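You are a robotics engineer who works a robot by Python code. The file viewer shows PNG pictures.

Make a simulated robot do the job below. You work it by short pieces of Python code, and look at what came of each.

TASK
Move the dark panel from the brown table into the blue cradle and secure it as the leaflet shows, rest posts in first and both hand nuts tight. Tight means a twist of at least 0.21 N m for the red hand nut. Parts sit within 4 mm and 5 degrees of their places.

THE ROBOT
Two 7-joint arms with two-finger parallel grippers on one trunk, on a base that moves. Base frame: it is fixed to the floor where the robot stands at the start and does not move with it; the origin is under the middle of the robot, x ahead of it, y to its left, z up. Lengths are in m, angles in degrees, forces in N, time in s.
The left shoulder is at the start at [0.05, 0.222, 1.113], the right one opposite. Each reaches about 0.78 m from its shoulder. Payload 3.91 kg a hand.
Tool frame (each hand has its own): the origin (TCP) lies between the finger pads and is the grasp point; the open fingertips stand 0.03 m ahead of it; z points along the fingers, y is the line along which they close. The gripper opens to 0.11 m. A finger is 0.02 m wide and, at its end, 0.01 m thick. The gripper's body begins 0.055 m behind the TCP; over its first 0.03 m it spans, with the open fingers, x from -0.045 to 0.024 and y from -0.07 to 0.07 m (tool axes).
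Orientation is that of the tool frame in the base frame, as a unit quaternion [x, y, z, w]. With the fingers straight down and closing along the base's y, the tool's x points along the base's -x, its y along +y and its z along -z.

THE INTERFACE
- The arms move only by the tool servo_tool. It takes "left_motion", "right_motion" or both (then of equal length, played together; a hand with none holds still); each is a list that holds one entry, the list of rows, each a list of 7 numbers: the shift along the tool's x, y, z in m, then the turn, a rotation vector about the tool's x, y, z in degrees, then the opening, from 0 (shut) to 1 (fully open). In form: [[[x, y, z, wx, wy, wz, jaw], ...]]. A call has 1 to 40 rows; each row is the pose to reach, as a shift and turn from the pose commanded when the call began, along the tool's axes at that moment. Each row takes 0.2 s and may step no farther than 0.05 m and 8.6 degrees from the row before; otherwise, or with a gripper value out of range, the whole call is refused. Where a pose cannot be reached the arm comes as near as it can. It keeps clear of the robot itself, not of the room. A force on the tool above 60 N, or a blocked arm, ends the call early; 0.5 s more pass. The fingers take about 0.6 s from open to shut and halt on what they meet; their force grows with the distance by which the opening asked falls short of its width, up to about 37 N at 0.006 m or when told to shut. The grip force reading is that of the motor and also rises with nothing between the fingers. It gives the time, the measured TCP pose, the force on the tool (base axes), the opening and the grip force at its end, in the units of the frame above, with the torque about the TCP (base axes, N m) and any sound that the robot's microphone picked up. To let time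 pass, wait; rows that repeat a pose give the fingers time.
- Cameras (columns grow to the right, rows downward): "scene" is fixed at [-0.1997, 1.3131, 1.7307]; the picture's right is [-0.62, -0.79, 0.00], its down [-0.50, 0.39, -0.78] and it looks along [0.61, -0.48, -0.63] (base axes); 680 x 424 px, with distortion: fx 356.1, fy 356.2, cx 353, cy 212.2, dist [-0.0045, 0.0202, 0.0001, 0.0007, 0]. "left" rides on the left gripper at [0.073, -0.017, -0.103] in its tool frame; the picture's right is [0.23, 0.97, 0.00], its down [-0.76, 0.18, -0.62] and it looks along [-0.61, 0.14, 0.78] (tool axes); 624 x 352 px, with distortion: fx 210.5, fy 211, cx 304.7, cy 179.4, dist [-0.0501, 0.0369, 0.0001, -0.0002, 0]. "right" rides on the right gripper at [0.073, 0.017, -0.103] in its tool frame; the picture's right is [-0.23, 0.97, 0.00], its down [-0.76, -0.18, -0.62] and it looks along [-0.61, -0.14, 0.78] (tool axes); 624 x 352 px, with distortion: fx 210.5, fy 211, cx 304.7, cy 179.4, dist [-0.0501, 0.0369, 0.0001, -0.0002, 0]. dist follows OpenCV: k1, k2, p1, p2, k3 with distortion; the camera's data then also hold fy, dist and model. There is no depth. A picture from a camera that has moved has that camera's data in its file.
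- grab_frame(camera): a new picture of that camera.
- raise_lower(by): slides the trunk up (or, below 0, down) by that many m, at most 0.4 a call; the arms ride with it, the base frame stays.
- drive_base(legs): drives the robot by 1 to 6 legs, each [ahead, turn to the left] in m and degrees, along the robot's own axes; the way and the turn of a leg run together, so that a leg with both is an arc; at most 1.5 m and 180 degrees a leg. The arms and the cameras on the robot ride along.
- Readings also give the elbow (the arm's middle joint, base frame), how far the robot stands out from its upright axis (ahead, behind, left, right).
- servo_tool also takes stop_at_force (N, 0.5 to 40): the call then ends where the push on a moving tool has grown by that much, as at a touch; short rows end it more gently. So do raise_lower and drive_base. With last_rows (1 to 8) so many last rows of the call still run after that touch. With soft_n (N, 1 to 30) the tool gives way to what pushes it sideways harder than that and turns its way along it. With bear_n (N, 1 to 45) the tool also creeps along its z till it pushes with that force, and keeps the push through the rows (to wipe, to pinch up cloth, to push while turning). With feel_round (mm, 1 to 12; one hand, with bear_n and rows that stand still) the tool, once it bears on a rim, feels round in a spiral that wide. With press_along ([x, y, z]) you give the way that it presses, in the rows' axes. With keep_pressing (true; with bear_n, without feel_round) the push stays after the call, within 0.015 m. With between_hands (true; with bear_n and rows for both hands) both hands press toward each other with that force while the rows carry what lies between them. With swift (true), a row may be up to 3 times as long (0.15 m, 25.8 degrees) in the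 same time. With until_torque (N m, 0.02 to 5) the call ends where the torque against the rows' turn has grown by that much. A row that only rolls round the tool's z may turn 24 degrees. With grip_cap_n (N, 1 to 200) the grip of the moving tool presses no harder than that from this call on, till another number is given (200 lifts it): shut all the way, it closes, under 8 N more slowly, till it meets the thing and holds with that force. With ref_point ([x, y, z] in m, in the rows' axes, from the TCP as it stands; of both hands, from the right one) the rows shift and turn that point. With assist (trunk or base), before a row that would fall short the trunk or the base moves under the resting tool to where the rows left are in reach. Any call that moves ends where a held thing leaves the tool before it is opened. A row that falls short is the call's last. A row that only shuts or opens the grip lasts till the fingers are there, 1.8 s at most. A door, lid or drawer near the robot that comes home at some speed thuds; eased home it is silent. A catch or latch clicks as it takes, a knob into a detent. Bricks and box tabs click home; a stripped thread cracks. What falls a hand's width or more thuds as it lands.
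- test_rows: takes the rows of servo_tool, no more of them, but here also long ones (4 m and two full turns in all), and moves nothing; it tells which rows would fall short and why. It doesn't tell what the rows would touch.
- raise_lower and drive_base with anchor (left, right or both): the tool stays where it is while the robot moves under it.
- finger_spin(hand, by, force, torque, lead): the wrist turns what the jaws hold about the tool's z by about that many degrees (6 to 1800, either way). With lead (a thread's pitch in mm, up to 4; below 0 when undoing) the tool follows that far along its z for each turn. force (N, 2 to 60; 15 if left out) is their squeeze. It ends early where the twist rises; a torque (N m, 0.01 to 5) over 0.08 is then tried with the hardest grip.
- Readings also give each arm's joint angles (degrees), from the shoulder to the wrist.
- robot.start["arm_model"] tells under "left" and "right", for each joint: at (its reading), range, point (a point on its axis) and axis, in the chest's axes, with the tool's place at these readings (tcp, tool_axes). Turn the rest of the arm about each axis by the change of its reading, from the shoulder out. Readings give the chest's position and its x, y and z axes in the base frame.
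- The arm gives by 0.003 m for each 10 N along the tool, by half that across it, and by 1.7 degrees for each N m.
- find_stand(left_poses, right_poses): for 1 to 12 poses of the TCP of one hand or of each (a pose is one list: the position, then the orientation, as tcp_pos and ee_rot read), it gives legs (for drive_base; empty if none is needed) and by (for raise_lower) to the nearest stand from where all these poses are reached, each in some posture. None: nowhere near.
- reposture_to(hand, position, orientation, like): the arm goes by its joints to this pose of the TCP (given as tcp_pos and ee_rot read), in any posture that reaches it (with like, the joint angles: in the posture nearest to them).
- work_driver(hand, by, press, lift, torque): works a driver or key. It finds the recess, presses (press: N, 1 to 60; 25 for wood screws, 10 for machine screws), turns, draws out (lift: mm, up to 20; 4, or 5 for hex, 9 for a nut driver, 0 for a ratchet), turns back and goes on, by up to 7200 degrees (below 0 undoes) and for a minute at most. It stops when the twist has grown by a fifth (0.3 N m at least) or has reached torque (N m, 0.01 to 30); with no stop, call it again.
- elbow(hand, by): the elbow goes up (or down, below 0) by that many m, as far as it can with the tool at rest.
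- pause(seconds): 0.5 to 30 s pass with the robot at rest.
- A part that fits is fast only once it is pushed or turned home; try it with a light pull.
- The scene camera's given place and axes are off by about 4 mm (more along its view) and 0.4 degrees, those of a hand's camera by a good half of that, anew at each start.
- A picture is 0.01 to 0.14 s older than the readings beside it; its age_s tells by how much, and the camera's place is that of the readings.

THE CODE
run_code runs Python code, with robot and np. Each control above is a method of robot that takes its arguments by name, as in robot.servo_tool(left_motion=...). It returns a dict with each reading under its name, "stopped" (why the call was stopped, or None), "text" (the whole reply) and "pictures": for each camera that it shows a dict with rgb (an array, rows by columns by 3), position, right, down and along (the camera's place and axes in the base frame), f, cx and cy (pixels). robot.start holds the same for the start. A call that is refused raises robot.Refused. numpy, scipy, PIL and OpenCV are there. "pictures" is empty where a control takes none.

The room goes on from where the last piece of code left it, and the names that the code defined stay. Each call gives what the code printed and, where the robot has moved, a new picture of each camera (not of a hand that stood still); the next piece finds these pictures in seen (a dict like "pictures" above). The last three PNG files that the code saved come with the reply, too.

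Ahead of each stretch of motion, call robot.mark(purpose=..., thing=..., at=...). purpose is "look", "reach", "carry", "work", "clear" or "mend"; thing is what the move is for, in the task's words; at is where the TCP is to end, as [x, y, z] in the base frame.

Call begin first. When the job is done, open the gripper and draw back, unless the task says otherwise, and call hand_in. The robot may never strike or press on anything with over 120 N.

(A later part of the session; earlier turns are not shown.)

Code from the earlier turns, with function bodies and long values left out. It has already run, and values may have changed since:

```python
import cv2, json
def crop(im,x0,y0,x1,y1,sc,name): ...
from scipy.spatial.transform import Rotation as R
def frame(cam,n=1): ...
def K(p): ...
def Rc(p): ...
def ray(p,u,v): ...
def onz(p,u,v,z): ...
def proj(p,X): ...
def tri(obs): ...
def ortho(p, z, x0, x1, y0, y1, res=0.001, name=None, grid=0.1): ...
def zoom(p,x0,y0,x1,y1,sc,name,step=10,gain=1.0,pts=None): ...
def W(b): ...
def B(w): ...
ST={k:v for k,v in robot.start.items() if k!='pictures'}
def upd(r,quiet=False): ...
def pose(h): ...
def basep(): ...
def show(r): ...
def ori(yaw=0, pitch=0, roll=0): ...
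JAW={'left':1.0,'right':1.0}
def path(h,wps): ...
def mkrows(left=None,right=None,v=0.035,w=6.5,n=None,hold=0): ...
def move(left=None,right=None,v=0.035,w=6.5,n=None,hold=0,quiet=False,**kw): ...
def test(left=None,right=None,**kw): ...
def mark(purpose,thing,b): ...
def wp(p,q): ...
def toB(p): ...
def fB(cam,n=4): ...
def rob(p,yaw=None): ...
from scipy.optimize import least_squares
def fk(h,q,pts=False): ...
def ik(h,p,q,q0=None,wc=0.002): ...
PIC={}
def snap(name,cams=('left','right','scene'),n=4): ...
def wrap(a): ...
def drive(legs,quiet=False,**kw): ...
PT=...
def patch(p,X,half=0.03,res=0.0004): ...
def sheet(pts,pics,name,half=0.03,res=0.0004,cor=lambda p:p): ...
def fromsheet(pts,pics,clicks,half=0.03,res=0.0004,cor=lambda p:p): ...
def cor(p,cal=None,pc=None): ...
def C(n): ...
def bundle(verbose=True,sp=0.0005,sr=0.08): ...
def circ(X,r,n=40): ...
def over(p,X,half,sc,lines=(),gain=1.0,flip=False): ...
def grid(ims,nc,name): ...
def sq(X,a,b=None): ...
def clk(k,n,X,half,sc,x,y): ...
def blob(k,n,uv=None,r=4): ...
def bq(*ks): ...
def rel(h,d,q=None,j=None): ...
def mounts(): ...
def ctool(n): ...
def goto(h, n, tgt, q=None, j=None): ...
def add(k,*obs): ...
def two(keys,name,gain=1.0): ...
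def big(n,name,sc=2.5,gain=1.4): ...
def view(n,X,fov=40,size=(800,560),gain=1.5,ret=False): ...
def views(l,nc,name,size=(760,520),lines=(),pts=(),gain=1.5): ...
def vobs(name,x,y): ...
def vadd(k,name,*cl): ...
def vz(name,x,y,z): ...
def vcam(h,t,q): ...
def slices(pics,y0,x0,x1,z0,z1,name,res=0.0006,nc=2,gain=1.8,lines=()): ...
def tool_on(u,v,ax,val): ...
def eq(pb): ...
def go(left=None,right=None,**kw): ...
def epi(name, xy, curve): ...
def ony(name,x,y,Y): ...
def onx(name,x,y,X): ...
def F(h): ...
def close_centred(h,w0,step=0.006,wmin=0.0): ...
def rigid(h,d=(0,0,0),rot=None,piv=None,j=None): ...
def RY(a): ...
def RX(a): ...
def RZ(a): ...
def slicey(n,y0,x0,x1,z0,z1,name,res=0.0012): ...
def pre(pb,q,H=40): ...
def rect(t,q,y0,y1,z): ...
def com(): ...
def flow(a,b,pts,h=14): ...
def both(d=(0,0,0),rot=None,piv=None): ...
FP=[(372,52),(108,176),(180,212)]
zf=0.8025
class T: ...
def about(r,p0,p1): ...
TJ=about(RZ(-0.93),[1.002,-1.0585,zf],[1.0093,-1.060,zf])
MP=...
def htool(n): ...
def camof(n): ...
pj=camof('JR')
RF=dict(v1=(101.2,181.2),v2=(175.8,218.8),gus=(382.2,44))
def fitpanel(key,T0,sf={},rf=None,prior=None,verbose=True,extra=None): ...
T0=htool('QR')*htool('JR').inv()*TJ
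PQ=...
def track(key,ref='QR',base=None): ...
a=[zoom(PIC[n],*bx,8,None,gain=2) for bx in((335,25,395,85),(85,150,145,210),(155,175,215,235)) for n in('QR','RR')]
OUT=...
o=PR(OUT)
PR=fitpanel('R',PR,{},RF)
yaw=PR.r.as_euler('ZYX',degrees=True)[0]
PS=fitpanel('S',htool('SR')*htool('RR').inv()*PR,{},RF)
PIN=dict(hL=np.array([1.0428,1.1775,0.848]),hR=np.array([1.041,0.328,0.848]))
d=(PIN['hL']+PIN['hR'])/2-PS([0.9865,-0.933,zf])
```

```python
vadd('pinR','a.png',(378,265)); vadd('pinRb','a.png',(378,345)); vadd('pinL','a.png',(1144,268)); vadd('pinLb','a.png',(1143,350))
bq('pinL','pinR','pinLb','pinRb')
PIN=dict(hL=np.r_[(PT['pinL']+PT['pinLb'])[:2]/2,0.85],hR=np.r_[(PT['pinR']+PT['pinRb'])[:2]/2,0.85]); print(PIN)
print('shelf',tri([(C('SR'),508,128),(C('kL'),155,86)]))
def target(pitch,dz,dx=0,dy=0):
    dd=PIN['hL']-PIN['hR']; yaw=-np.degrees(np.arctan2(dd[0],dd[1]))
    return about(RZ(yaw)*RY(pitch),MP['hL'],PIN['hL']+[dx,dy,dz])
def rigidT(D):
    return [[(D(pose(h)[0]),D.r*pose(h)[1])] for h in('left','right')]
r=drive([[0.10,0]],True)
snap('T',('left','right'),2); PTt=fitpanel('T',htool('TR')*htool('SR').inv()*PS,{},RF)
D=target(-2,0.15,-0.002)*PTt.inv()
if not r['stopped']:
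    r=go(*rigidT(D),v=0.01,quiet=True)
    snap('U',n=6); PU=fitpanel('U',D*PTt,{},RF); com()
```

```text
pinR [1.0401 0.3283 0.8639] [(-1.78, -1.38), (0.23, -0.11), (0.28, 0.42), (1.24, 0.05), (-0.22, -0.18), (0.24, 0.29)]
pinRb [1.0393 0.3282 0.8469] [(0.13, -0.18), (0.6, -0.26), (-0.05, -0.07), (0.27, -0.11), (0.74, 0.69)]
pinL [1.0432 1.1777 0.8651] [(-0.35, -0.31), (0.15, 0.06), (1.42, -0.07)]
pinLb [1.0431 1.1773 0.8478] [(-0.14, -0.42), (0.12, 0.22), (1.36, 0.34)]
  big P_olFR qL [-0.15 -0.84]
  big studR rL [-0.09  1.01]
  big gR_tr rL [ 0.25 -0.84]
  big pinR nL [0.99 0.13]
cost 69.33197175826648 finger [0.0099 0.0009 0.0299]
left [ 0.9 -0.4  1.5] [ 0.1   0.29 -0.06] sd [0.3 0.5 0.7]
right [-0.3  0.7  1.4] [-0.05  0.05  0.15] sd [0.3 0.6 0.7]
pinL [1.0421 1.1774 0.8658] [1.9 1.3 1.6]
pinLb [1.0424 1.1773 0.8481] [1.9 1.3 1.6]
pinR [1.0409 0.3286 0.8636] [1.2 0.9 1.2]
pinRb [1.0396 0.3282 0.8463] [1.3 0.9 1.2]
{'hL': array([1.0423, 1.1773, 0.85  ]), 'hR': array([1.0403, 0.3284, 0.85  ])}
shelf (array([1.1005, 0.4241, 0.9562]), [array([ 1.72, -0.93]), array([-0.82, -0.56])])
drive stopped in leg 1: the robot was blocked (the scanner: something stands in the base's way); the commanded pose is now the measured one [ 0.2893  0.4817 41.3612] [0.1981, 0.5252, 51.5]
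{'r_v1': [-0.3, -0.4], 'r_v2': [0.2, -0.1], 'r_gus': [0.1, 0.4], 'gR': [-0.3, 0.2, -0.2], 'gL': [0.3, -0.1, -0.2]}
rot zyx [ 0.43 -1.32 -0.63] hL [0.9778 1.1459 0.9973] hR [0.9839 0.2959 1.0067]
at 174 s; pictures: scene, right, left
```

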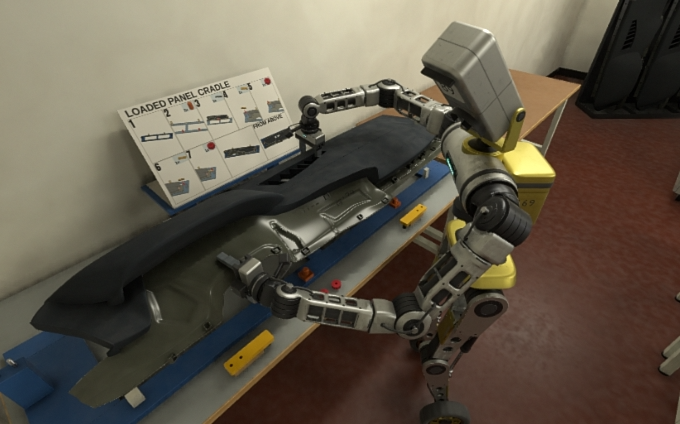

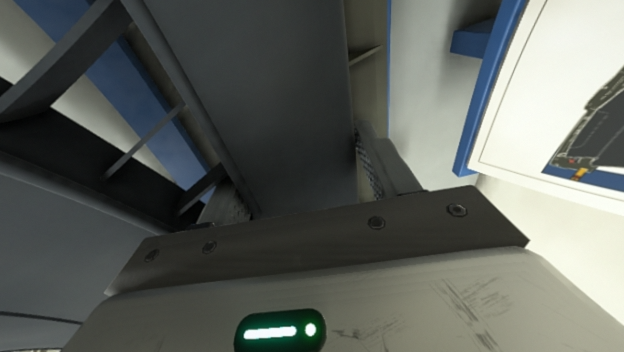

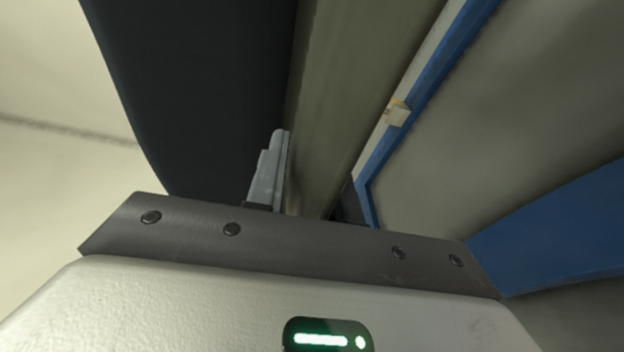

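```python
show(ST)
D=target(-2,0.15,-0.002)*PTt.inv()
test(*rigidT(target(-4.5,0.13,0.003,0.003)*PTt.inv()))
r=go(*rigidT(D),v=0.01)
snap('U',n=6); PU=fitpanel('U',D*PTt,{},RF); com()
```

```text
t 173.7 stopped: stopped in leg 1: the robot was blocked (the scanner: something stands in the base's way); the commanded pose is now the measured one base [ 0.2893  0.4817 41.3612] chestz 1.2318 out [0.705, 0.293, 0.364, 0.511]
  left [0.6594 1.0768 1.0671] z [ 0.993  0.117 -0.001] y [ 0.001 -0.018 -1.   ] F [  0.6  -0.4 -14.2] T [-0.02 -0.64 -0.01] w 0.0217 g 6.3
      q [35.6, 16.2, -6.0, 70.8, -93.8, 37.2, -153.1] elb [0.258 0.862 1.009]
  right [0.9293 0.5521 1.0499] z [ 0.09  -0.024 -0.996] y [ 0.996 -0.004  0.09 ] F [  1.   -0.1 -18.9] T [-0.29 -0.2  -0.03] w 0.0677 g 33.5
      q [97.1, 53.0, -99.5, 76.2, 89.6, -86.1, 154.7] elb [0.766 0.305 1.252]
  * right joints allow a turn about the tool's z of [10.0, -320.0]
  * left joints allow a turn about the tool's z of [30.0, -340.0]
  * left_mean force [0.64, -1.4, -8.78]
  * right_mean force [-1.04, 1.51, -18.93]
  * stopped in row 9 (left hand) the force on the tool changed by as much as was asked; the commanded pose now lies on the row's line, as far along as the tool got
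  * stopped in row 10 (right hand) the force on the tool changed by as much as was asked; the commanded pose now lies on the row's line, as far along as the tool got
  * left hand out of reach, approached as far as the arm can row 1
  * stopped in row 7 (right hand) the force on the tool changed by as much as was asked; the commanded pose now lies on the row's line, as far along as the tool got
  * stopped in row 8 (left hand) the held thing left the tool; the commanded pose is now the measured one
  * stopped in row 12 (right hand) the force on the tool changed by as much as was asked; the commanded pose now lies on the row's line, as far along as the tool got
  * stops so far 2
  * stopped in leg 2 the robot was blocked (the scanner: something stands in the base's way); the commanded pose is now the measured one
  * stopped in leg 1 the robot was blocked (the scanner: something stands in the base's way); the commanded pose is now the measured one
left hand would fall short: row 2, 3 (row 2: joint 7 at its end (1 is at the shoulder); short by 0.005 m and 0.0 degrees; another posture of the arm reaches the last pose; with assist the robot looks for a place from which the rows are in reach)
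t 178.9 stopped: None base [ 0.2895  0.4818 41.3612] chestz 1.2318 out [0.771, 0.293, 0.344, 0.462]
  left [0.7193 1.1094 1.0638] z [0.994 0.113 0.006] y [ 0.008 -0.012 -1.   ] F [ -1.1   1.7 -15.2] T [-0.08 -0.62 -0.05] w 0.0218 g 7.7
      q [52.1, 9.2, -3.3, 41.4, -85.1, 39.7, -174.4] elb [0.327 0.875 1.063]
  right [0.985  0.5835 1.0451] z [ 0.102 -0.011 -0.995] y [ 0.995 -0.013  0.103] F [  0.7  -1.6 -17.9] T [-0.07 -0.13 -0.01] w 0.0677 g 32.3
      q [93.6, 40.5, -97.2, 50.9, 90.1, -84.6, 142.6] elb [0.767 0.372 1.246]
  * left joints allow a turn about the tool's z of [0.0, -350.0]
  * right joints allow a turn about the tool's z of [30.0, -310.0]
  * stops so far 2
{'r_v1': [-0.3, -0.5], 'r_v2': [0.3, -0.0], 'r_gus': [0.2, 0.6], 'gR': [-0.2, 0.2, -0.2], 'gL': [-0.1, -0.1, -0.4]}
rot zyx [ 0.03 -1.93 -0.13] hL [1.0384 1.1777 0.9987] hR [1.0388 0.3277 1.0006]
total [ -0.4   0.2 -33.1] com 0.8400854418326728 0.8305150624449961
at 180 s; pictures: scene, right, left
```

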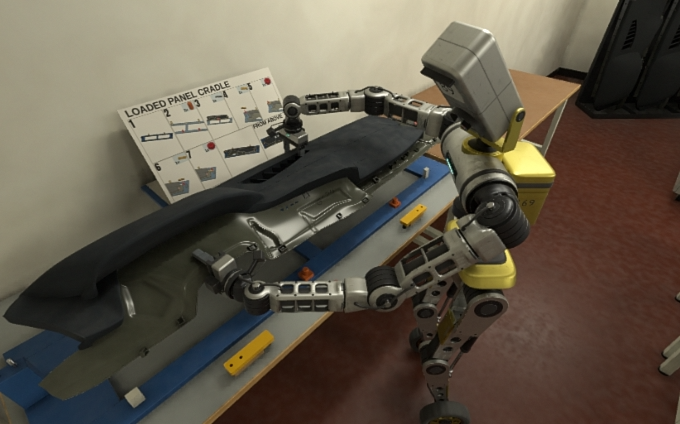

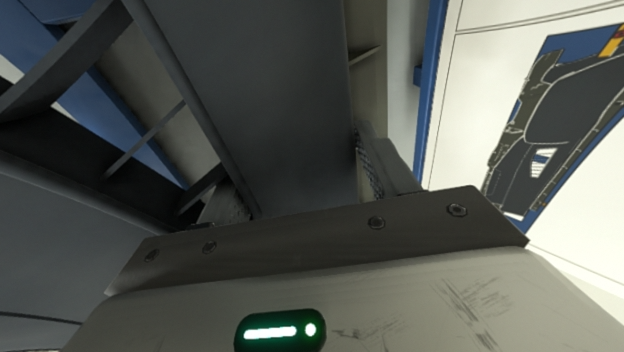

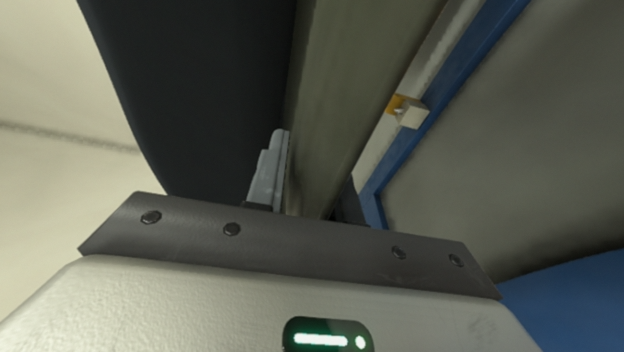

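```python
mark('carry','dark panel',[0.987,0.584,0.895])
r=upd(robot.raise_lower(by=-0.12)); com()
snap('V',n=6); PV=fitpanel('V',htool('VR')*htool('UR').inv()*PU,{},RF)
def pl(P,pts): return P(np.array(pts,float))
FLG=[[0.97,-0.358,zf],[1.002,-0.358,zf],[1.002,-1.4585,zf],[0.97,-1.4585,zf]]
def cross(X,s=0.004): X=np.array(X); return [X+[s,0,0],X-[s,0,0],X,X+[0,s,0],X-[0,s,0]]
FE=['P_m1','P_m2','P_m3','P_m4','P_sq','P_c6','P_c7','P_c1','P_c0','P_tag','P_olBR','P_olFR','P_ring']
views([('VS',[1.0,1.25,0.88],16),('VS',[0.72,0.75,0.92],16),('VS',[0.78,0.08,0.9],12),('VL',[1.04,1.18,0.86],50)],2,'a.png',lines=[pl(PV,FLG)]+[cross(PV(PT[k])) for k in FE],gain=1.6)
```

```text
t 182.0 stopped: None base [ 0.289   0.4831 41.3612] chestz 1.111 out [0.77, 0.293, 0.345, 0.462]
  left [0.7176 1.1092 0.946 ] z [0.994 0.111 0.008] y [ 0.01 -0.01 -1.  ] F [-1.9  1.2 -8.2] T [-0.06 -0.63 -0.07] w 0.022 g 8.0
      q [52.2, 8.9, -2.3, 41.3, -86.1, 40.2, -174.4] elb [0.33  0.878 0.943]
  right [0.983  0.5824 0.9252] z [ 0.102 -0.014 -0.995] y [ 0.995 -0.014  0.102] F [  2.6  -2.3 -18.3] T [-0.06 -0.19 -0.05] w 0.0676 g 32.6
      q [94.5, 40.3, -98.7, 51.1, 90.9, -84.4, 142.9] elb [0.767 0.372 1.129]
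  * stops so far 2
total [  0.7  -1.1 -26.5] com 0.8677523190547151 0.7516617880191772
{'r_v1': [-0.3, -0.3], 'r_v2': [0.3, -0.1], 'r_gus': [0.1, 0.2], 'gR': [-0.3, 0.1, -0.1], 'gL': [0.2, -0.0, -0.1]}
rot zyx [-0.04 -2.07  0.12] hL [1.0372 1.1773 0.8814] hR [1.0366 0.3273 0.8795]
at 182 s; pictures: scene, right, left, a.png
```

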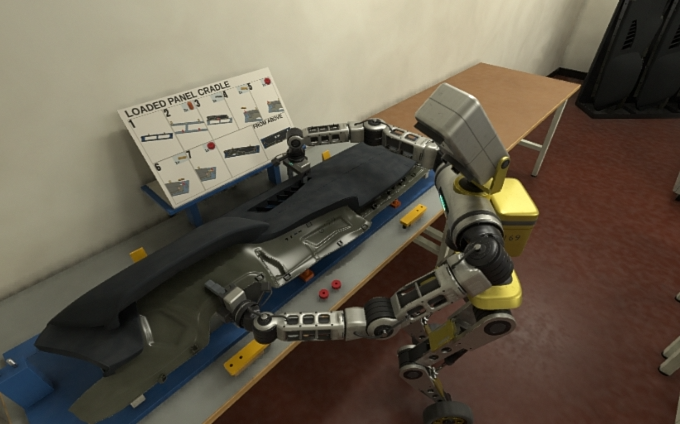

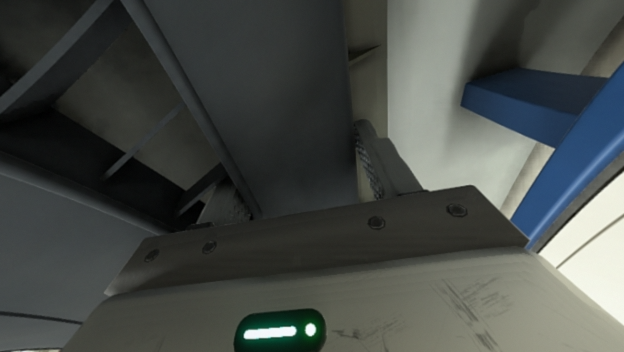

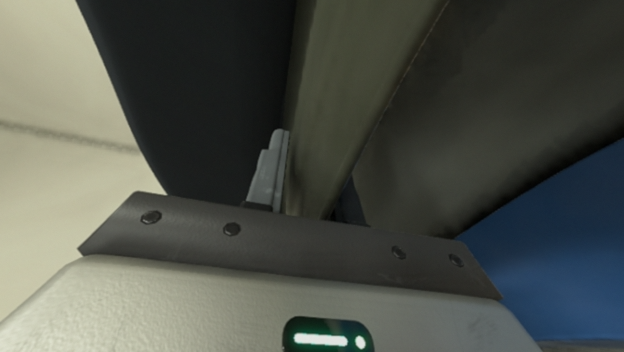

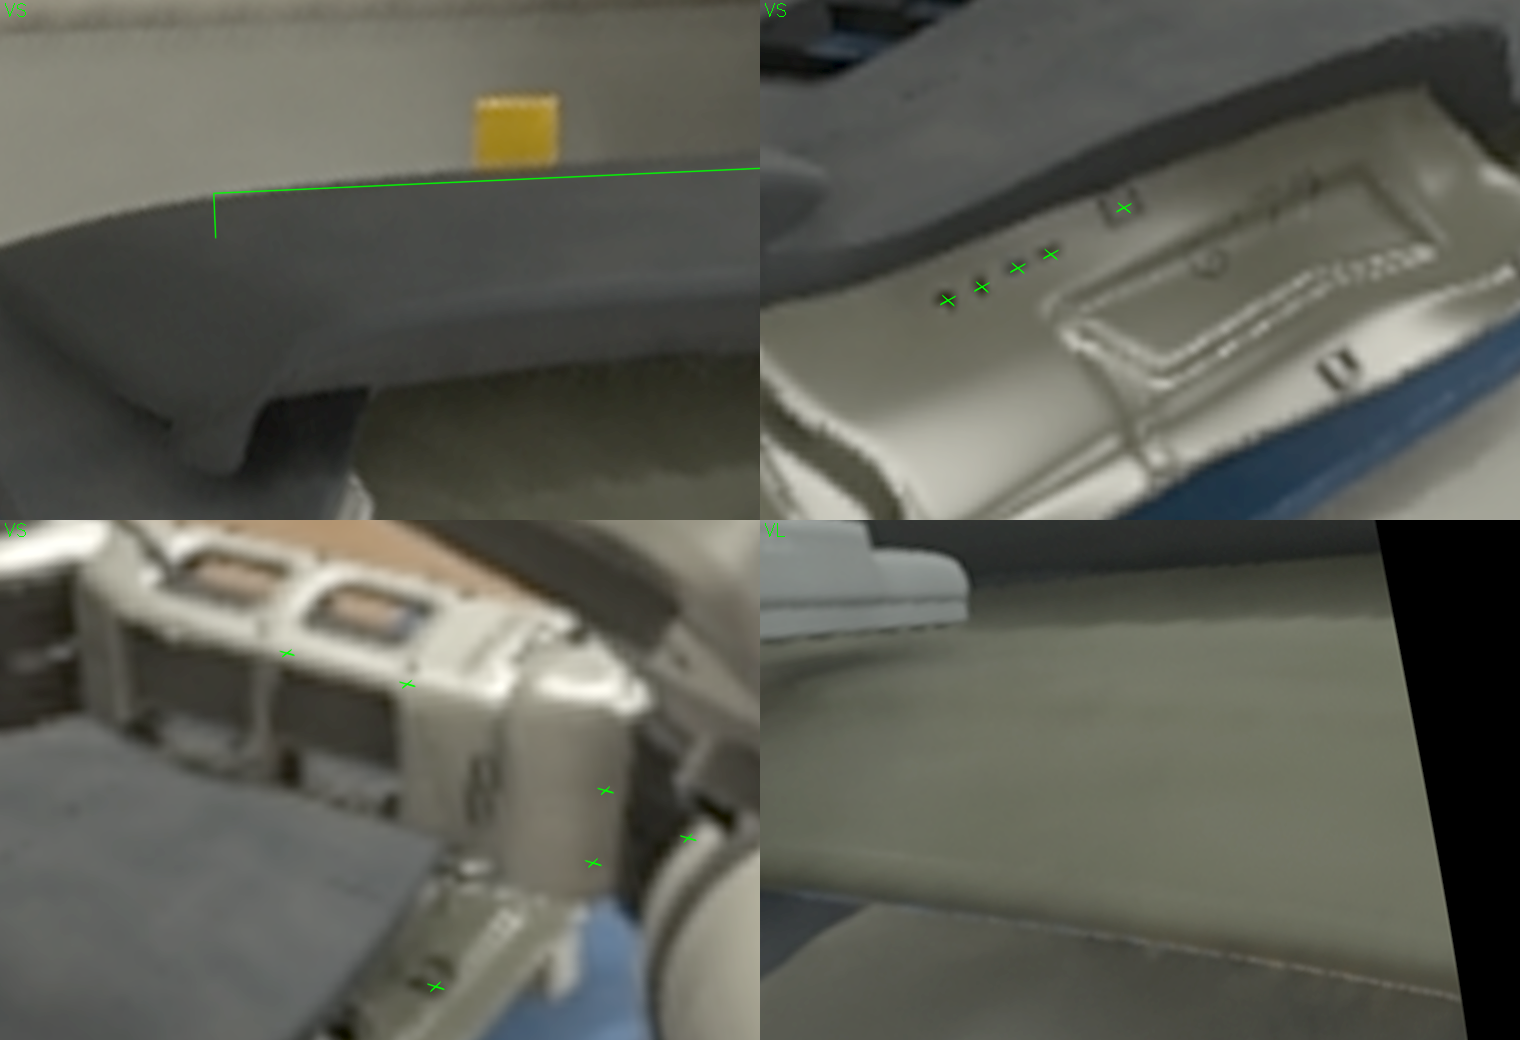

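```python
D=target(-2.0,0.0225,0.0003)*PV.inv()
Lw,Rw=rigidT(D); Lw=[(Lw[0][0],Lw[0][1]*RZ(-5))]
r=go(Lw,Rw,n=4,hold=2); com()
snap('W',n=6); PW=fitpanel('W',D*PV,{},RF)
views([('WS',[1.0,1.25,0.88],16),('WS',[0.72,0.75,0.92],16)],2,'a.png',lines=[pl(PW,FLG)]+[cross(PW(PT[k])) for k in FE],gain=1.6)
```

```text
t 183.3 stopped: None base [ 0.2892  0.4832 41.3612] chestz 1.111 out [0.774, 0.293, 0.34, 0.458]
  left [0.7226 1.1092 0.9366] z [0.994 0.11  0.008] y [ 0.019 -0.104 -0.994] F [ -1.6   2.4 -14.3] T [-0.   -0.59 -0.03] w 0.0217 g 7.1
      q [53.4, 7.9, -1.2, 37.3, -84.3, 40.7, -173.5] elb [0.336 0.876 0.953]
  right [0.9905 0.5842 0.9171] z [ 0.106 -0.016 -0.994] y [ 0.994 -0.013  0.106] F [  1.1  -1.7 -18.9] T [-0.15 -0.2   0.09] w 0.0676 g 33.0
      q [93.3, 39.2, -98.6, 48.3, 90.8, -83.5, 141.1] elb [0.766 0.375 1.122]
  * left_mean force [-0.67, 1.6, -14.58]
  * right_mean force [1.37, -1.29, -18.76]
  * left joints allow a turn about the tool's z of [0.0, -350.0]
  * right joints allow a turn about the tool's z of [30.0, -310.0]
  * stops so far 2
total [ -0.5   0.7 -33.2] com 0.8508166238622928 0.8159056616796152
{'r_v1': [-0.2, -0.1], 'r_v2': [0.3, -0.1], 'r_gus': [0.0, 0.1], 'gR': [-0.4, 0.0, -0.1], 'gL': [-0.4, -0.0, -0.2]}
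rot zyx [ 0.12 -2.26  0.13] hL [1.0425 1.1787 0.8731] hR [1.0443 0.3287 0.8711]
at 184 s; pictures: scene, right, left, a.png
```

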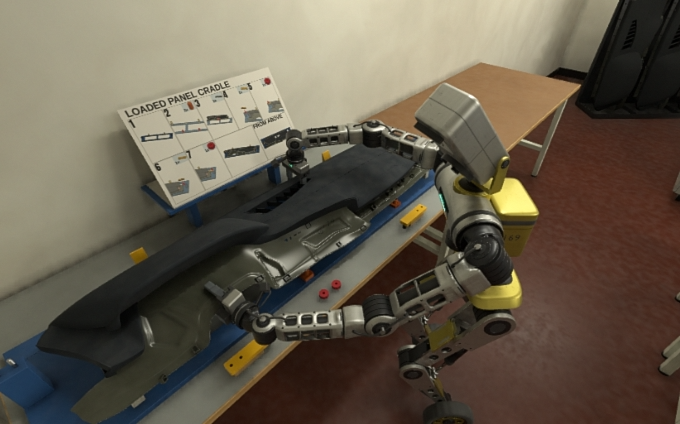

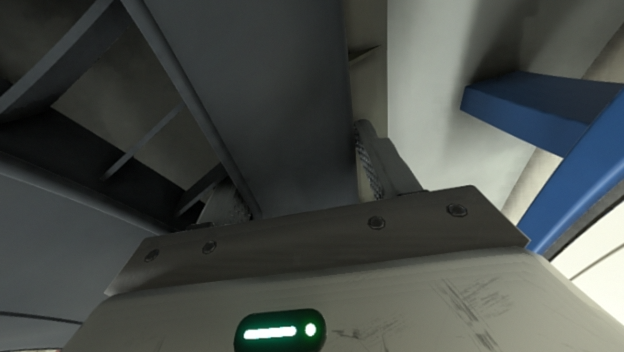

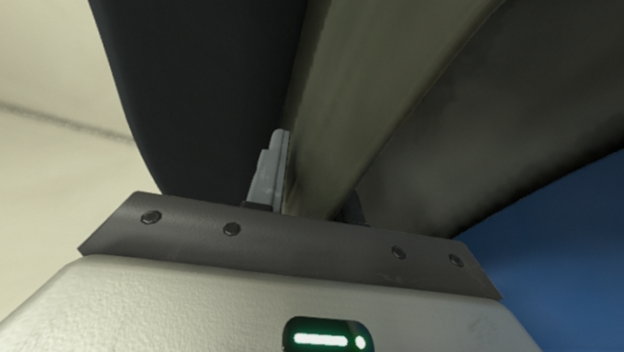

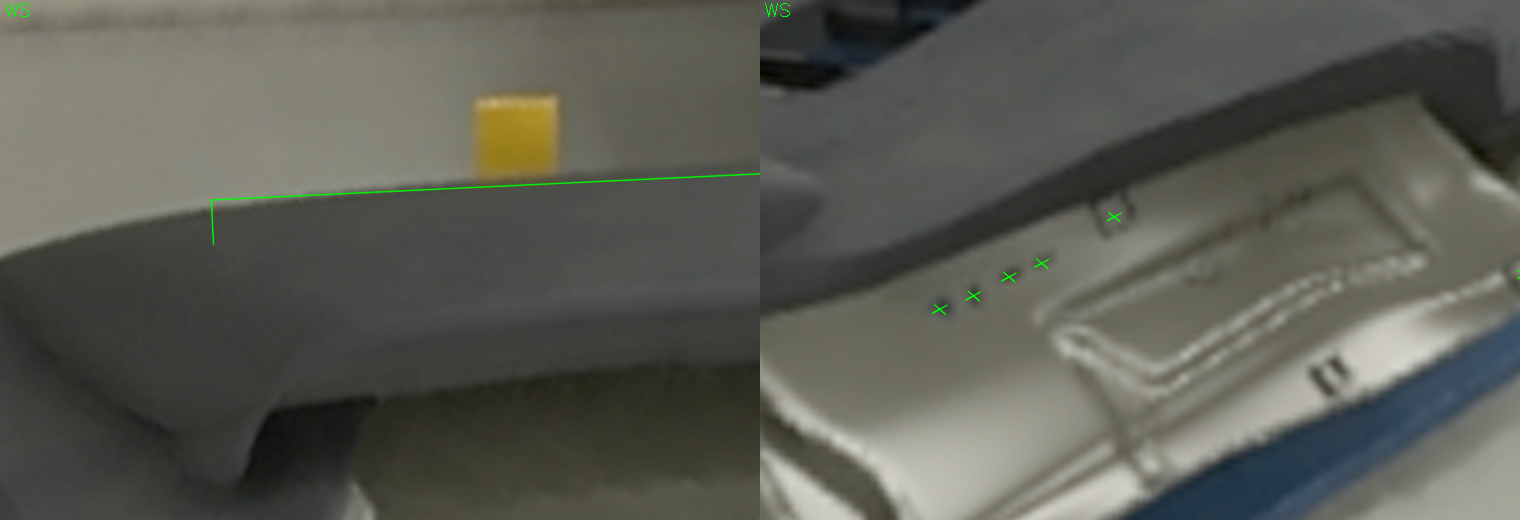

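```python
r=upd(robot.raise_lower(by=-0.018)); com()
snap('X',n=4); PX=fitpanel('X',T(R.identity(),[0,0,-0.018])*PW,{},RF)
if F('right')[2]<-12 and not r['stopped']:
    r=upd(robot.raise_lower(by=-0.008)); com()
    snap('X',n=4); PX=fitpanel('X',PX,{},RF)
views([('XS',[1.0,1.25,0.88],16),('XS',[0.72,0.75,0.90],16)],2,'a.png',lines=[pl(PX,FLG)]+[cross(PX(PT[k])) for k in FE],gain=1.6)
a=[zoom(PIC[n],*bx,8,None,gain=2) for bx in((335,25,395,85),(85,150,145,210),(155,175,215,235)) for n in('QR','XR')]
grid([a[i] for i in(0,2,4,1,3,5)],3,'b.png')
```

```text
t 187.6 stopped: None base [ 0.2861  0.4821 41.3657] chestz 1.0941 out [0.775, 0.293, 0.34, 0.459]
  left [0.7225 1.1095 0.9196] z [0.994 0.108 0.013] y [ 0.023 -0.093 -0.995] F [ 0.8  2.3 -9. ] T [ 0.02 -0.77  0.01] w 0.0215 g 9.1
      q [54.0, 7.8, -0.9, 36.4, -84.1, 41.0, -174.6] elb [0.339 0.874 0.937]
  right [0.9881 0.5846 0.9003] z [ 0.113 -0.015 -0.993] y [ 0.993 -0.011  0.114] F [ -0.3  -2.5 -17.5] T [-0.16 -0.37  0.01] w 0.0677 g 33.3
      q [93.5, 39.5, -98.8, 49.0, 90.6, -83.2, 141.7] elb [0.767 0.373 1.105]
  * stops so far 2
total [  0.5  -0.2 -26.5] com 0.855359326311497 0.7696589452568631
{'r_v1': [-0.3, -0.1], 'r_v2': [0.3, -0.1], 'r_gus': [0.1, 0.2], 'gR': [-0.4, 0.1, -0.0], 'gL': [-0.3, -0.0, -0.2]}
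rot zyx [-0.07 -2.61  0.34] hL [1.0436 1.1783 0.8587] hR [1.0428 0.3283 0.8537]
t 188.3 stopped: None base [ 0.2865  0.4819 41.3532] chestz 1.0857 out [0.775, 0.293, 0.34, 0.46]
  left [0.7235 1.11   0.9145] z [0.994 0.107 0.016] y [ 0.026 -0.09  -0.996] F [ 6.1  6.7 -5.8] T [ 0.27 -0.81 -0.17] w 0.0216 g 8.9
      q [54.2, 7.6, -0.5, 36.3, -84.4, 41.1, -174.8] elb [0.338 0.875 0.929]
  right [0.9888 0.5841 0.8948] z [ 0.119 -0.016 -0.993] y [ 0.993 -0.014  0.119] F [ -3.5  -4.  -15.8] T [-0.13 -0.53 -0.1 ] w 0.0677 g 32.9
      q [93.9, 39.7, -99.2, 49.6, 90.7, -83.1, 142.2] elb [0.768 0.375 1.097]
  * stops so far 2
total [  2.6   2.8 -21.6] com 0.8587962791403174 0.7222107750272699
{'r_v1': [-0.2, 0.1], 'r_v2': [0.4, -0.1], 'r_gus': [-0.0, -0.1], 'gR': [-0.4, -0.0, 0.1], 'gL': [-0.4, 0.0, -0.0]}
rot zyx [-0.17 -3.01  0.68] hL [1.0444 1.1785 0.857 ] hR [1.0425 0.3286 0.847 ]
at 188 s; pictures: scene, right, left, a.png, b.png
```

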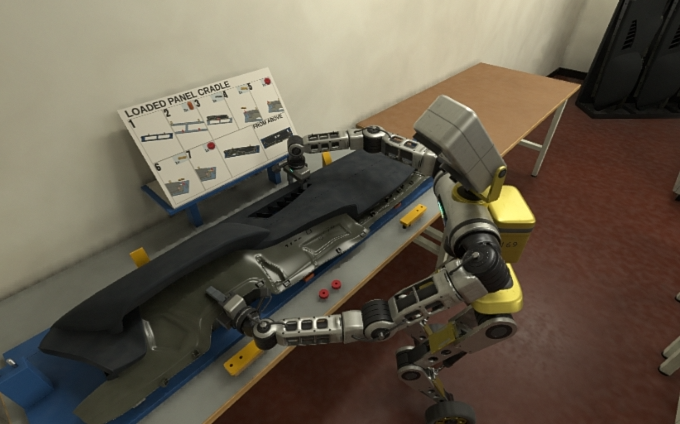

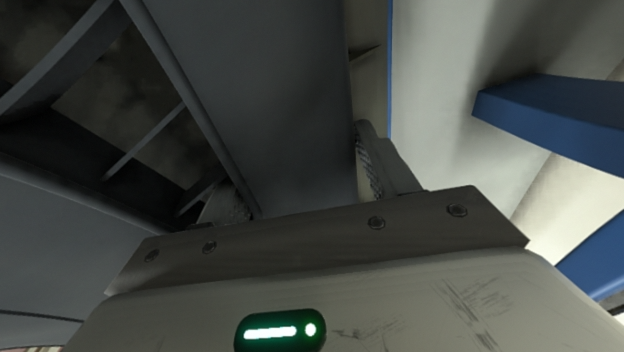

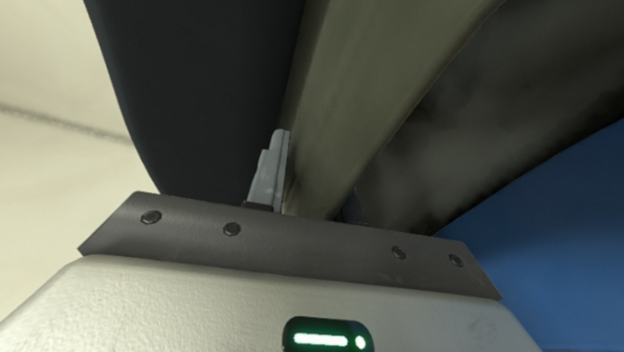

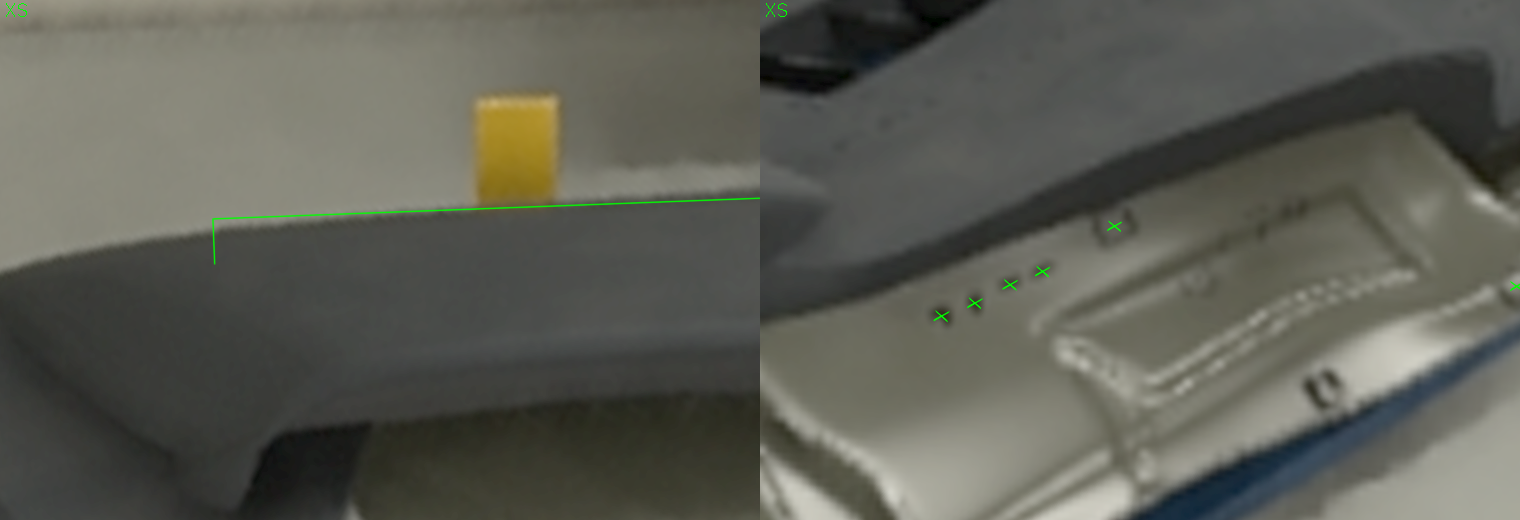

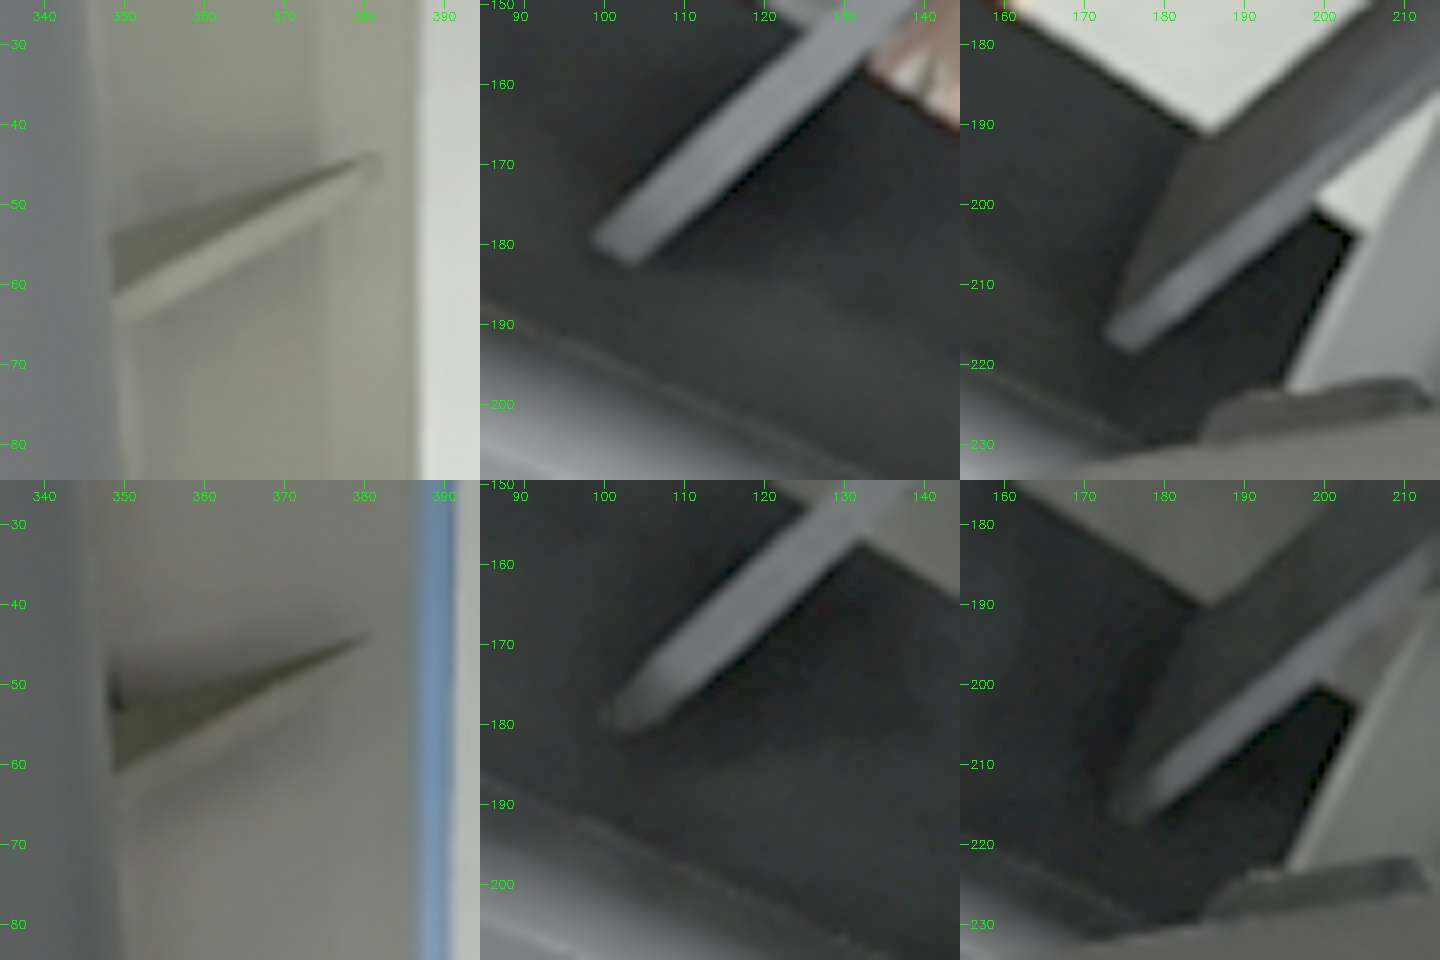

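```python
r=upd(robot.raise_lower(by=-0.006)); com()
snap('Y',n=6)
views([('XS',[0.86,1.30,0.88],22),('YS',[0.86,1.30,0.88],22),('XS',[0.68,0.6,0.85],26),('YS',[0.68,0.6,0.85],26)],2,'a.png',gain=1.6)
```

```text
t 189.2 stopped: None base [ 0.2871  0.4828 41.3657] chestz 1.0785 out [0.775, 0.293, 0.34, 0.459]
  left [0.7236 1.1111 0.9071] z [0.994 0.11  0.015] y [ 0.025 -0.089 -0.996] F [ 5.6  6.4 -7.3] T [ 0.18 -0.81 -0.08] w 0.0216 g 9.2
      q [54.0, 7.6, -0.5, 36.6, -84.5, 40.9, -174.8] elb [0.336 0.874 0.924]
  right [0.9883 0.584  0.8917] z [ 0.118 -0.014 -0.993] y [ 0.993 -0.014  0.118] F [-0.6 -3.9 -6.6] T [-0.27  0.29  0.13] w 0.0677 g 32.7
      q [94.3, 39.6, -99.0, 49.3, 90.8, -83.6, 142.0] elb [0.768 0.375 1.089]
  * stops so far 2
total [  5.    2.5 -13.9] com 0.8124322190120947 0.8718631559935481
at 189 s; pictures: scene, left, a.png
```

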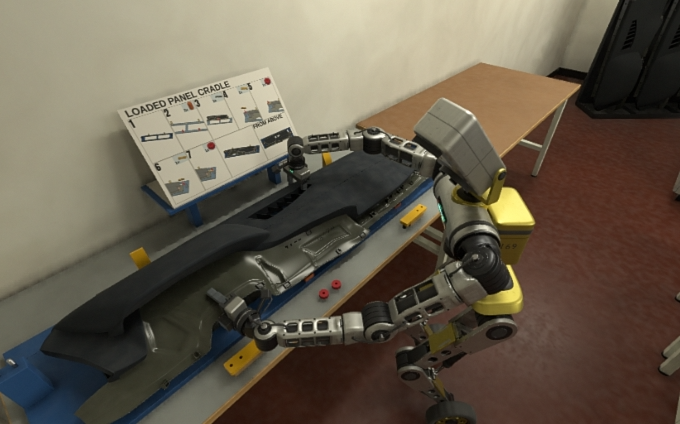

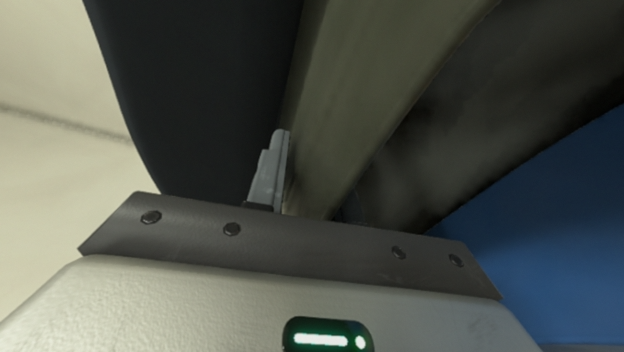

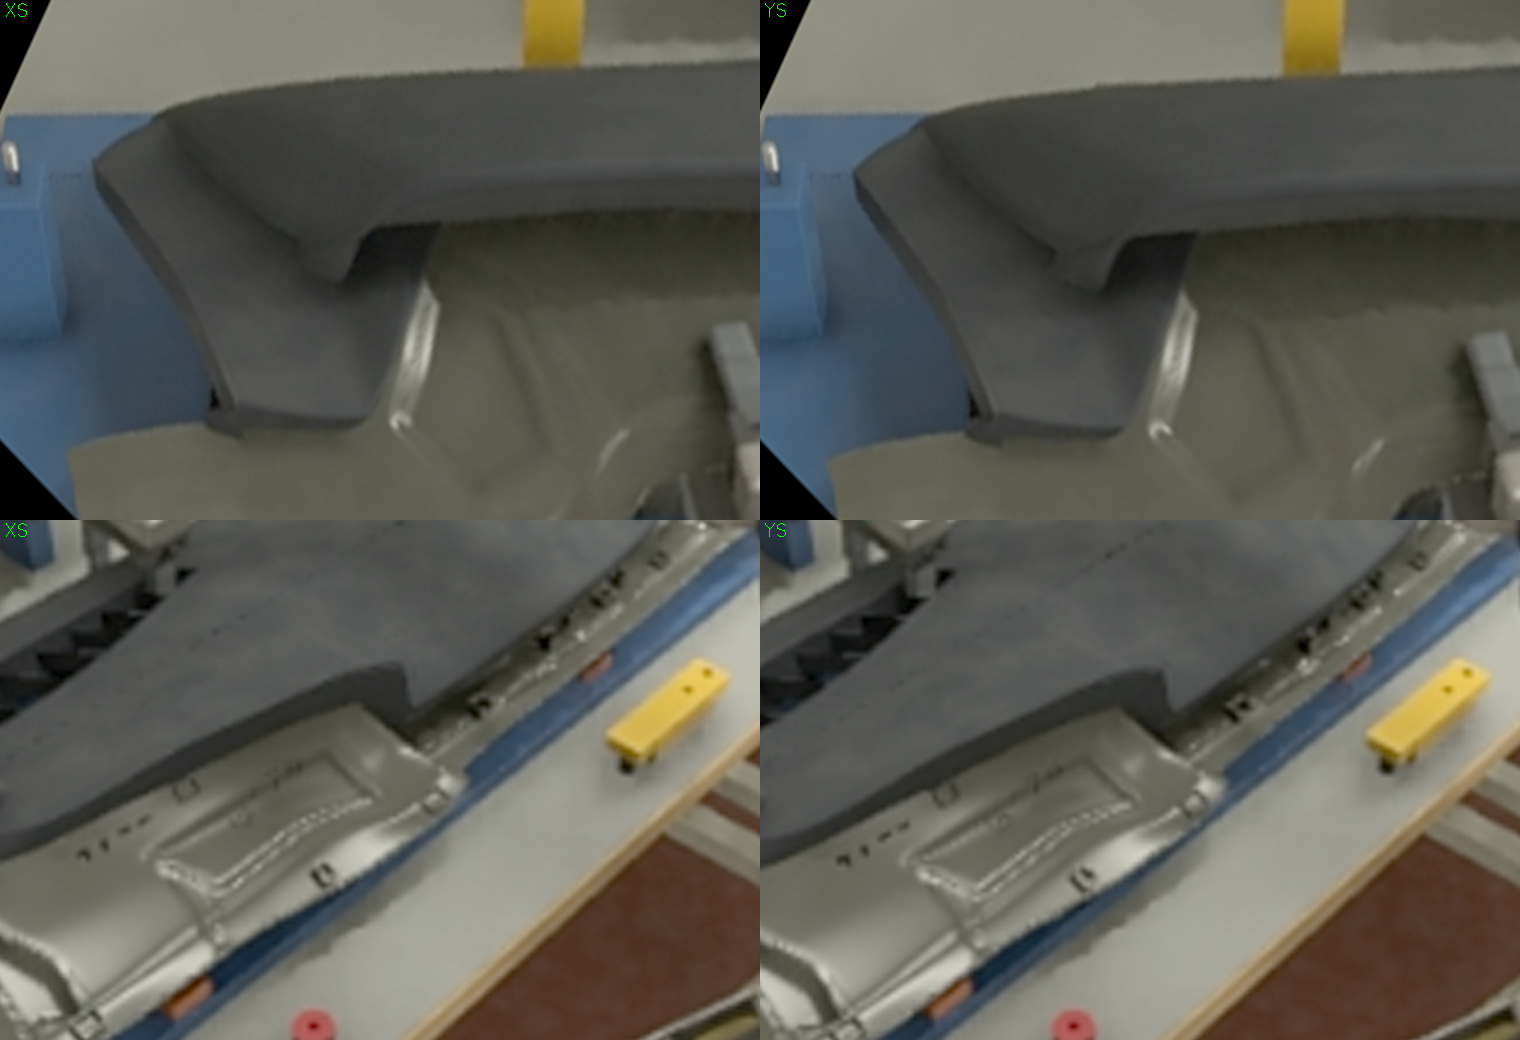

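```python
r=upd(robot.raise_lower(by=-0.003),True); com(); print(F('left'),F('right'))
mark('clear','dark panel',[0.975,0.585,1.0])
r=move(right=[(None,None,0.675)],n=1,quiet=True); print(F('left'),F('right'),ST['right_gripper_width'])
JAW['left']=0.2
r=move(left=[(None,None,0.48)],n=4)
snap('Z',n=6)
views([('YS',[0.86,1.30,0.88],22),('ZS',[0.86,1.30,0.88],22),('YS',[0.68,0.6,0.85],26),('ZS',[0.68,0.6,0.85],26)],2,'a.png',gain=1.6)
```

```text
total [ 3.7  1.7 -7.9] com 0.6915361820387782 0.869514555079397
[ 5.8377  6.4685 -4.4   ] [-2.1826 -4.7892 -3.5   ]
[ 3.3871  6.4014 -5.8   ] [ 1.7876 -4.1827  1.2   ] 0.0734
t 191.6 stopped: None base [ 0.2856  0.4804 41.3612] chestz 1.0778 out [0.775, 0.293, 0.341, 0.457]
  left [0.7217 1.1098 0.9063] z [ 0.993  0.114 -0.004] y [ 0.008 -0.099 -0.995] F [-1.3 -0.4  0.2] T [-0.01 -0.01  0.  ] w 0.0526 g 0.1
      q [53.7, 8.0, -1.7, 37.3, -85.6, 40.2, -172.1] elb [0.335 0.875 0.921]
  right [0.9867 0.5842 0.8845] z [ 0.106 -0.009 -0.994] y [ 0.994 -0.014  0.106] F [-0.2 -0.3  1.2] T [-0.01  0.05  0.05] w 0.0739 g 0.0
      q [93.1, 39.1, -98.6, 48.0, 91.3, -83.2, 141.2] elb [0.766 0.377 1.092]
  * left_mean force [0.59, 0.87, -1.43]
  * right_mean force [1.25, -1.4, 0.86]
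  * left joints allow a turn about the tool's z of [0.0, -350.0]
  * stops so far 2
at 192 s; pictures: scene, right, left, a.png
```

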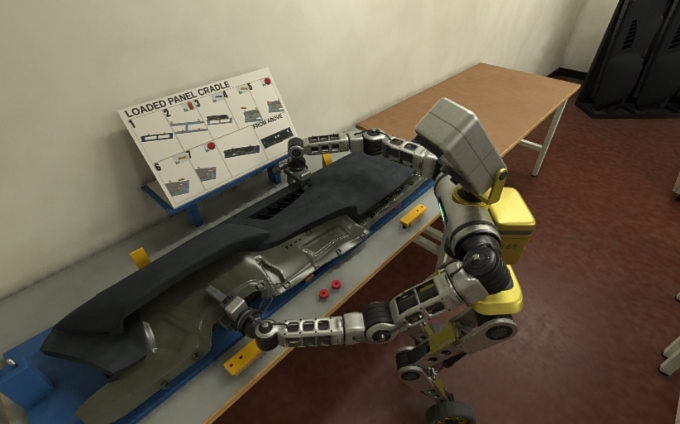

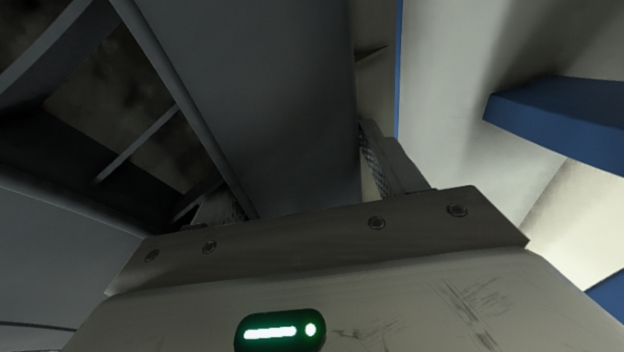

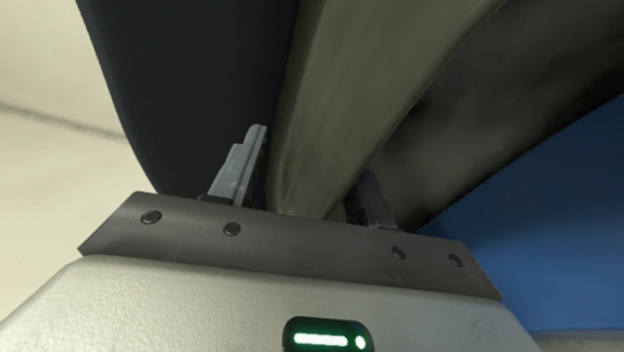

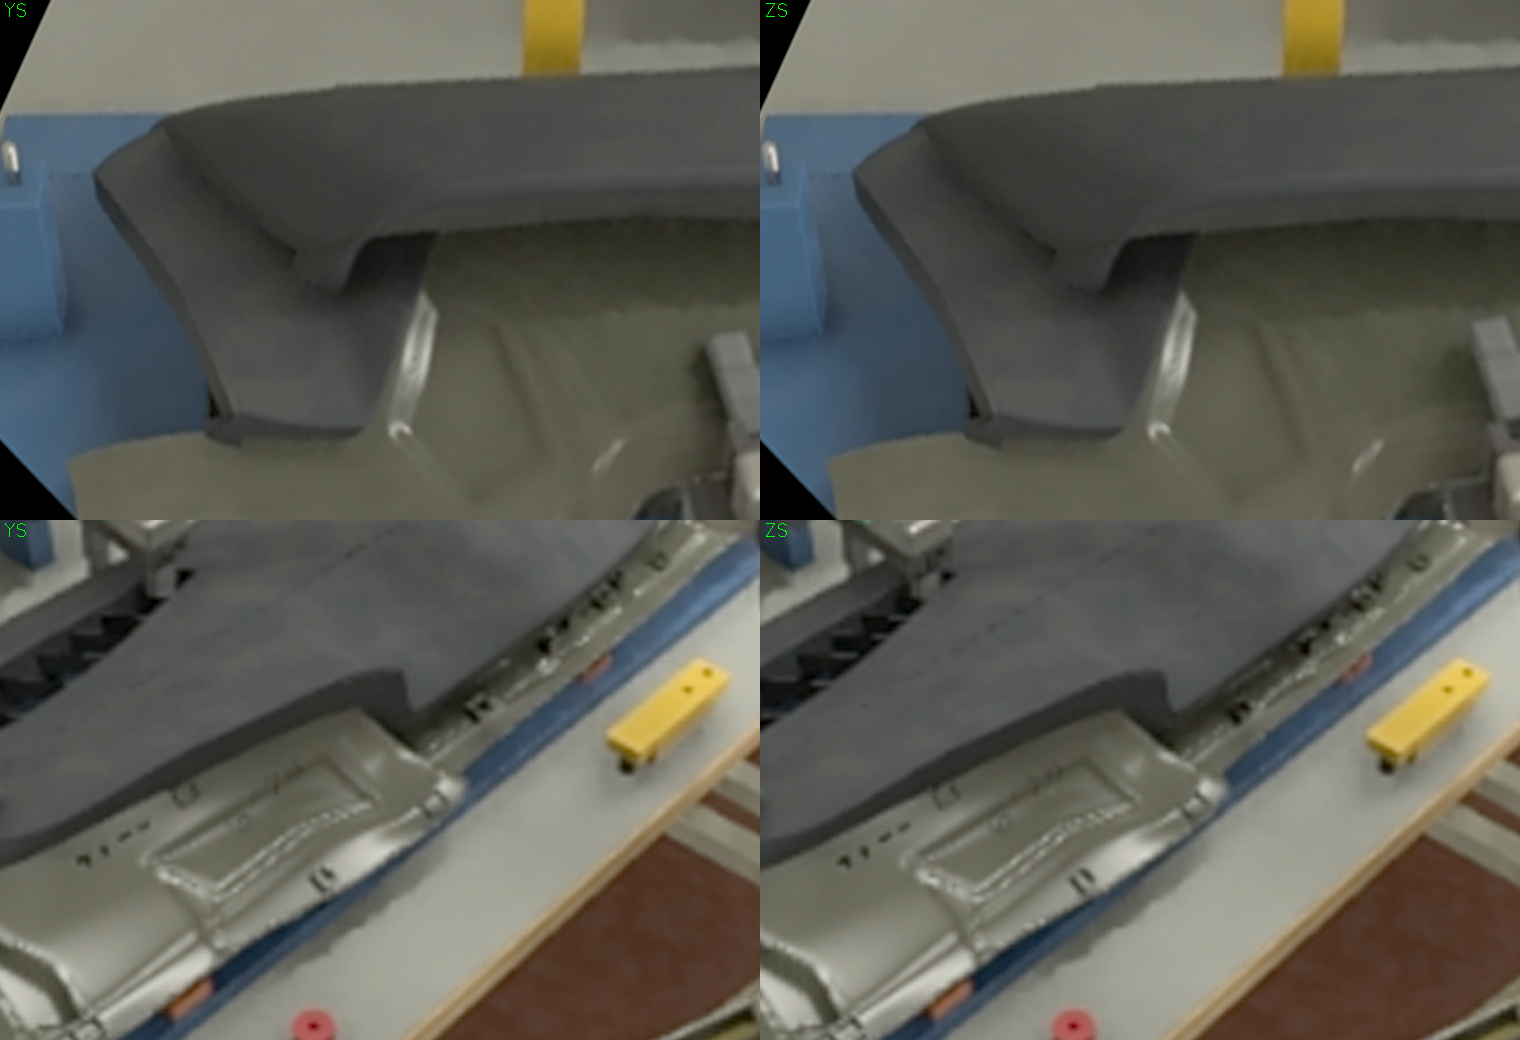

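```python
pL,qq=pose('left'); pR,qr=pose('right'); zl=qq.apply([0,0,1]); zr=qr.apply([0,0,1])
r=go([(pL-0.105*zl+[0,0,0.003],qq)],[(pR-0.075*zr,qr)],v=0.02,quiet=True); print(F('left'),F('right'))
r=go([([0.57,1.06,0.96],ori(15,75,-80),0.55)],[([0.97,0.50,1.03],ori(0,4,90),1.0)],grip_cap_n=200)
snap('a2',n=6)
views([('a2R',[1.04,0.33,0.85],25),('a2R',[1.04,0.5,0.85],60)],2,'a.png',gain=1.6)
```

```text
[ 0.4666 -0.7952  0.1   ] [ 0.1989 -1.1534 -0.1   ]
t 195.5 stopped: None base [ 0.2864  0.4813 41.3612] chestz 1.0765 out [0.631, 0.293, 0.452, 0.503]
  left [0.569  1.0588 0.961 ] z [ 0.934  0.249 -0.258] y [-0.291  0.105 -0.951] F [ 0.5 -0.2  0.3] T [-0.   -0.01  0.03] w 0.0593 g 0.0
      q [28.6, 33.6, -8.3, 101.9, -125.6, 49.0, -111.9] elb [0.174 0.891 0.869]
  right [0.9722 0.5021 1.0262] z [ 0.071 -0.004 -0.997] y [ 0.997 -0.002  0.071] F [-0.1  0.6  0. ] T [ 0.02 -0.02  0.01] w 0.1096 g 0.1
      q [108.7, 51.4, -94.3, 58.4, 91.4, -102.3, 137.9] elb [0.758 0.31  1.139]
  * left joints allow a turn about the tool's z of [140.0, -220.0]
  * right joints allow a turn about the tool's z of [30.0, -310.0]
  * stops so far 2
at 195 s; pictures: scene, right, left, a.png
```

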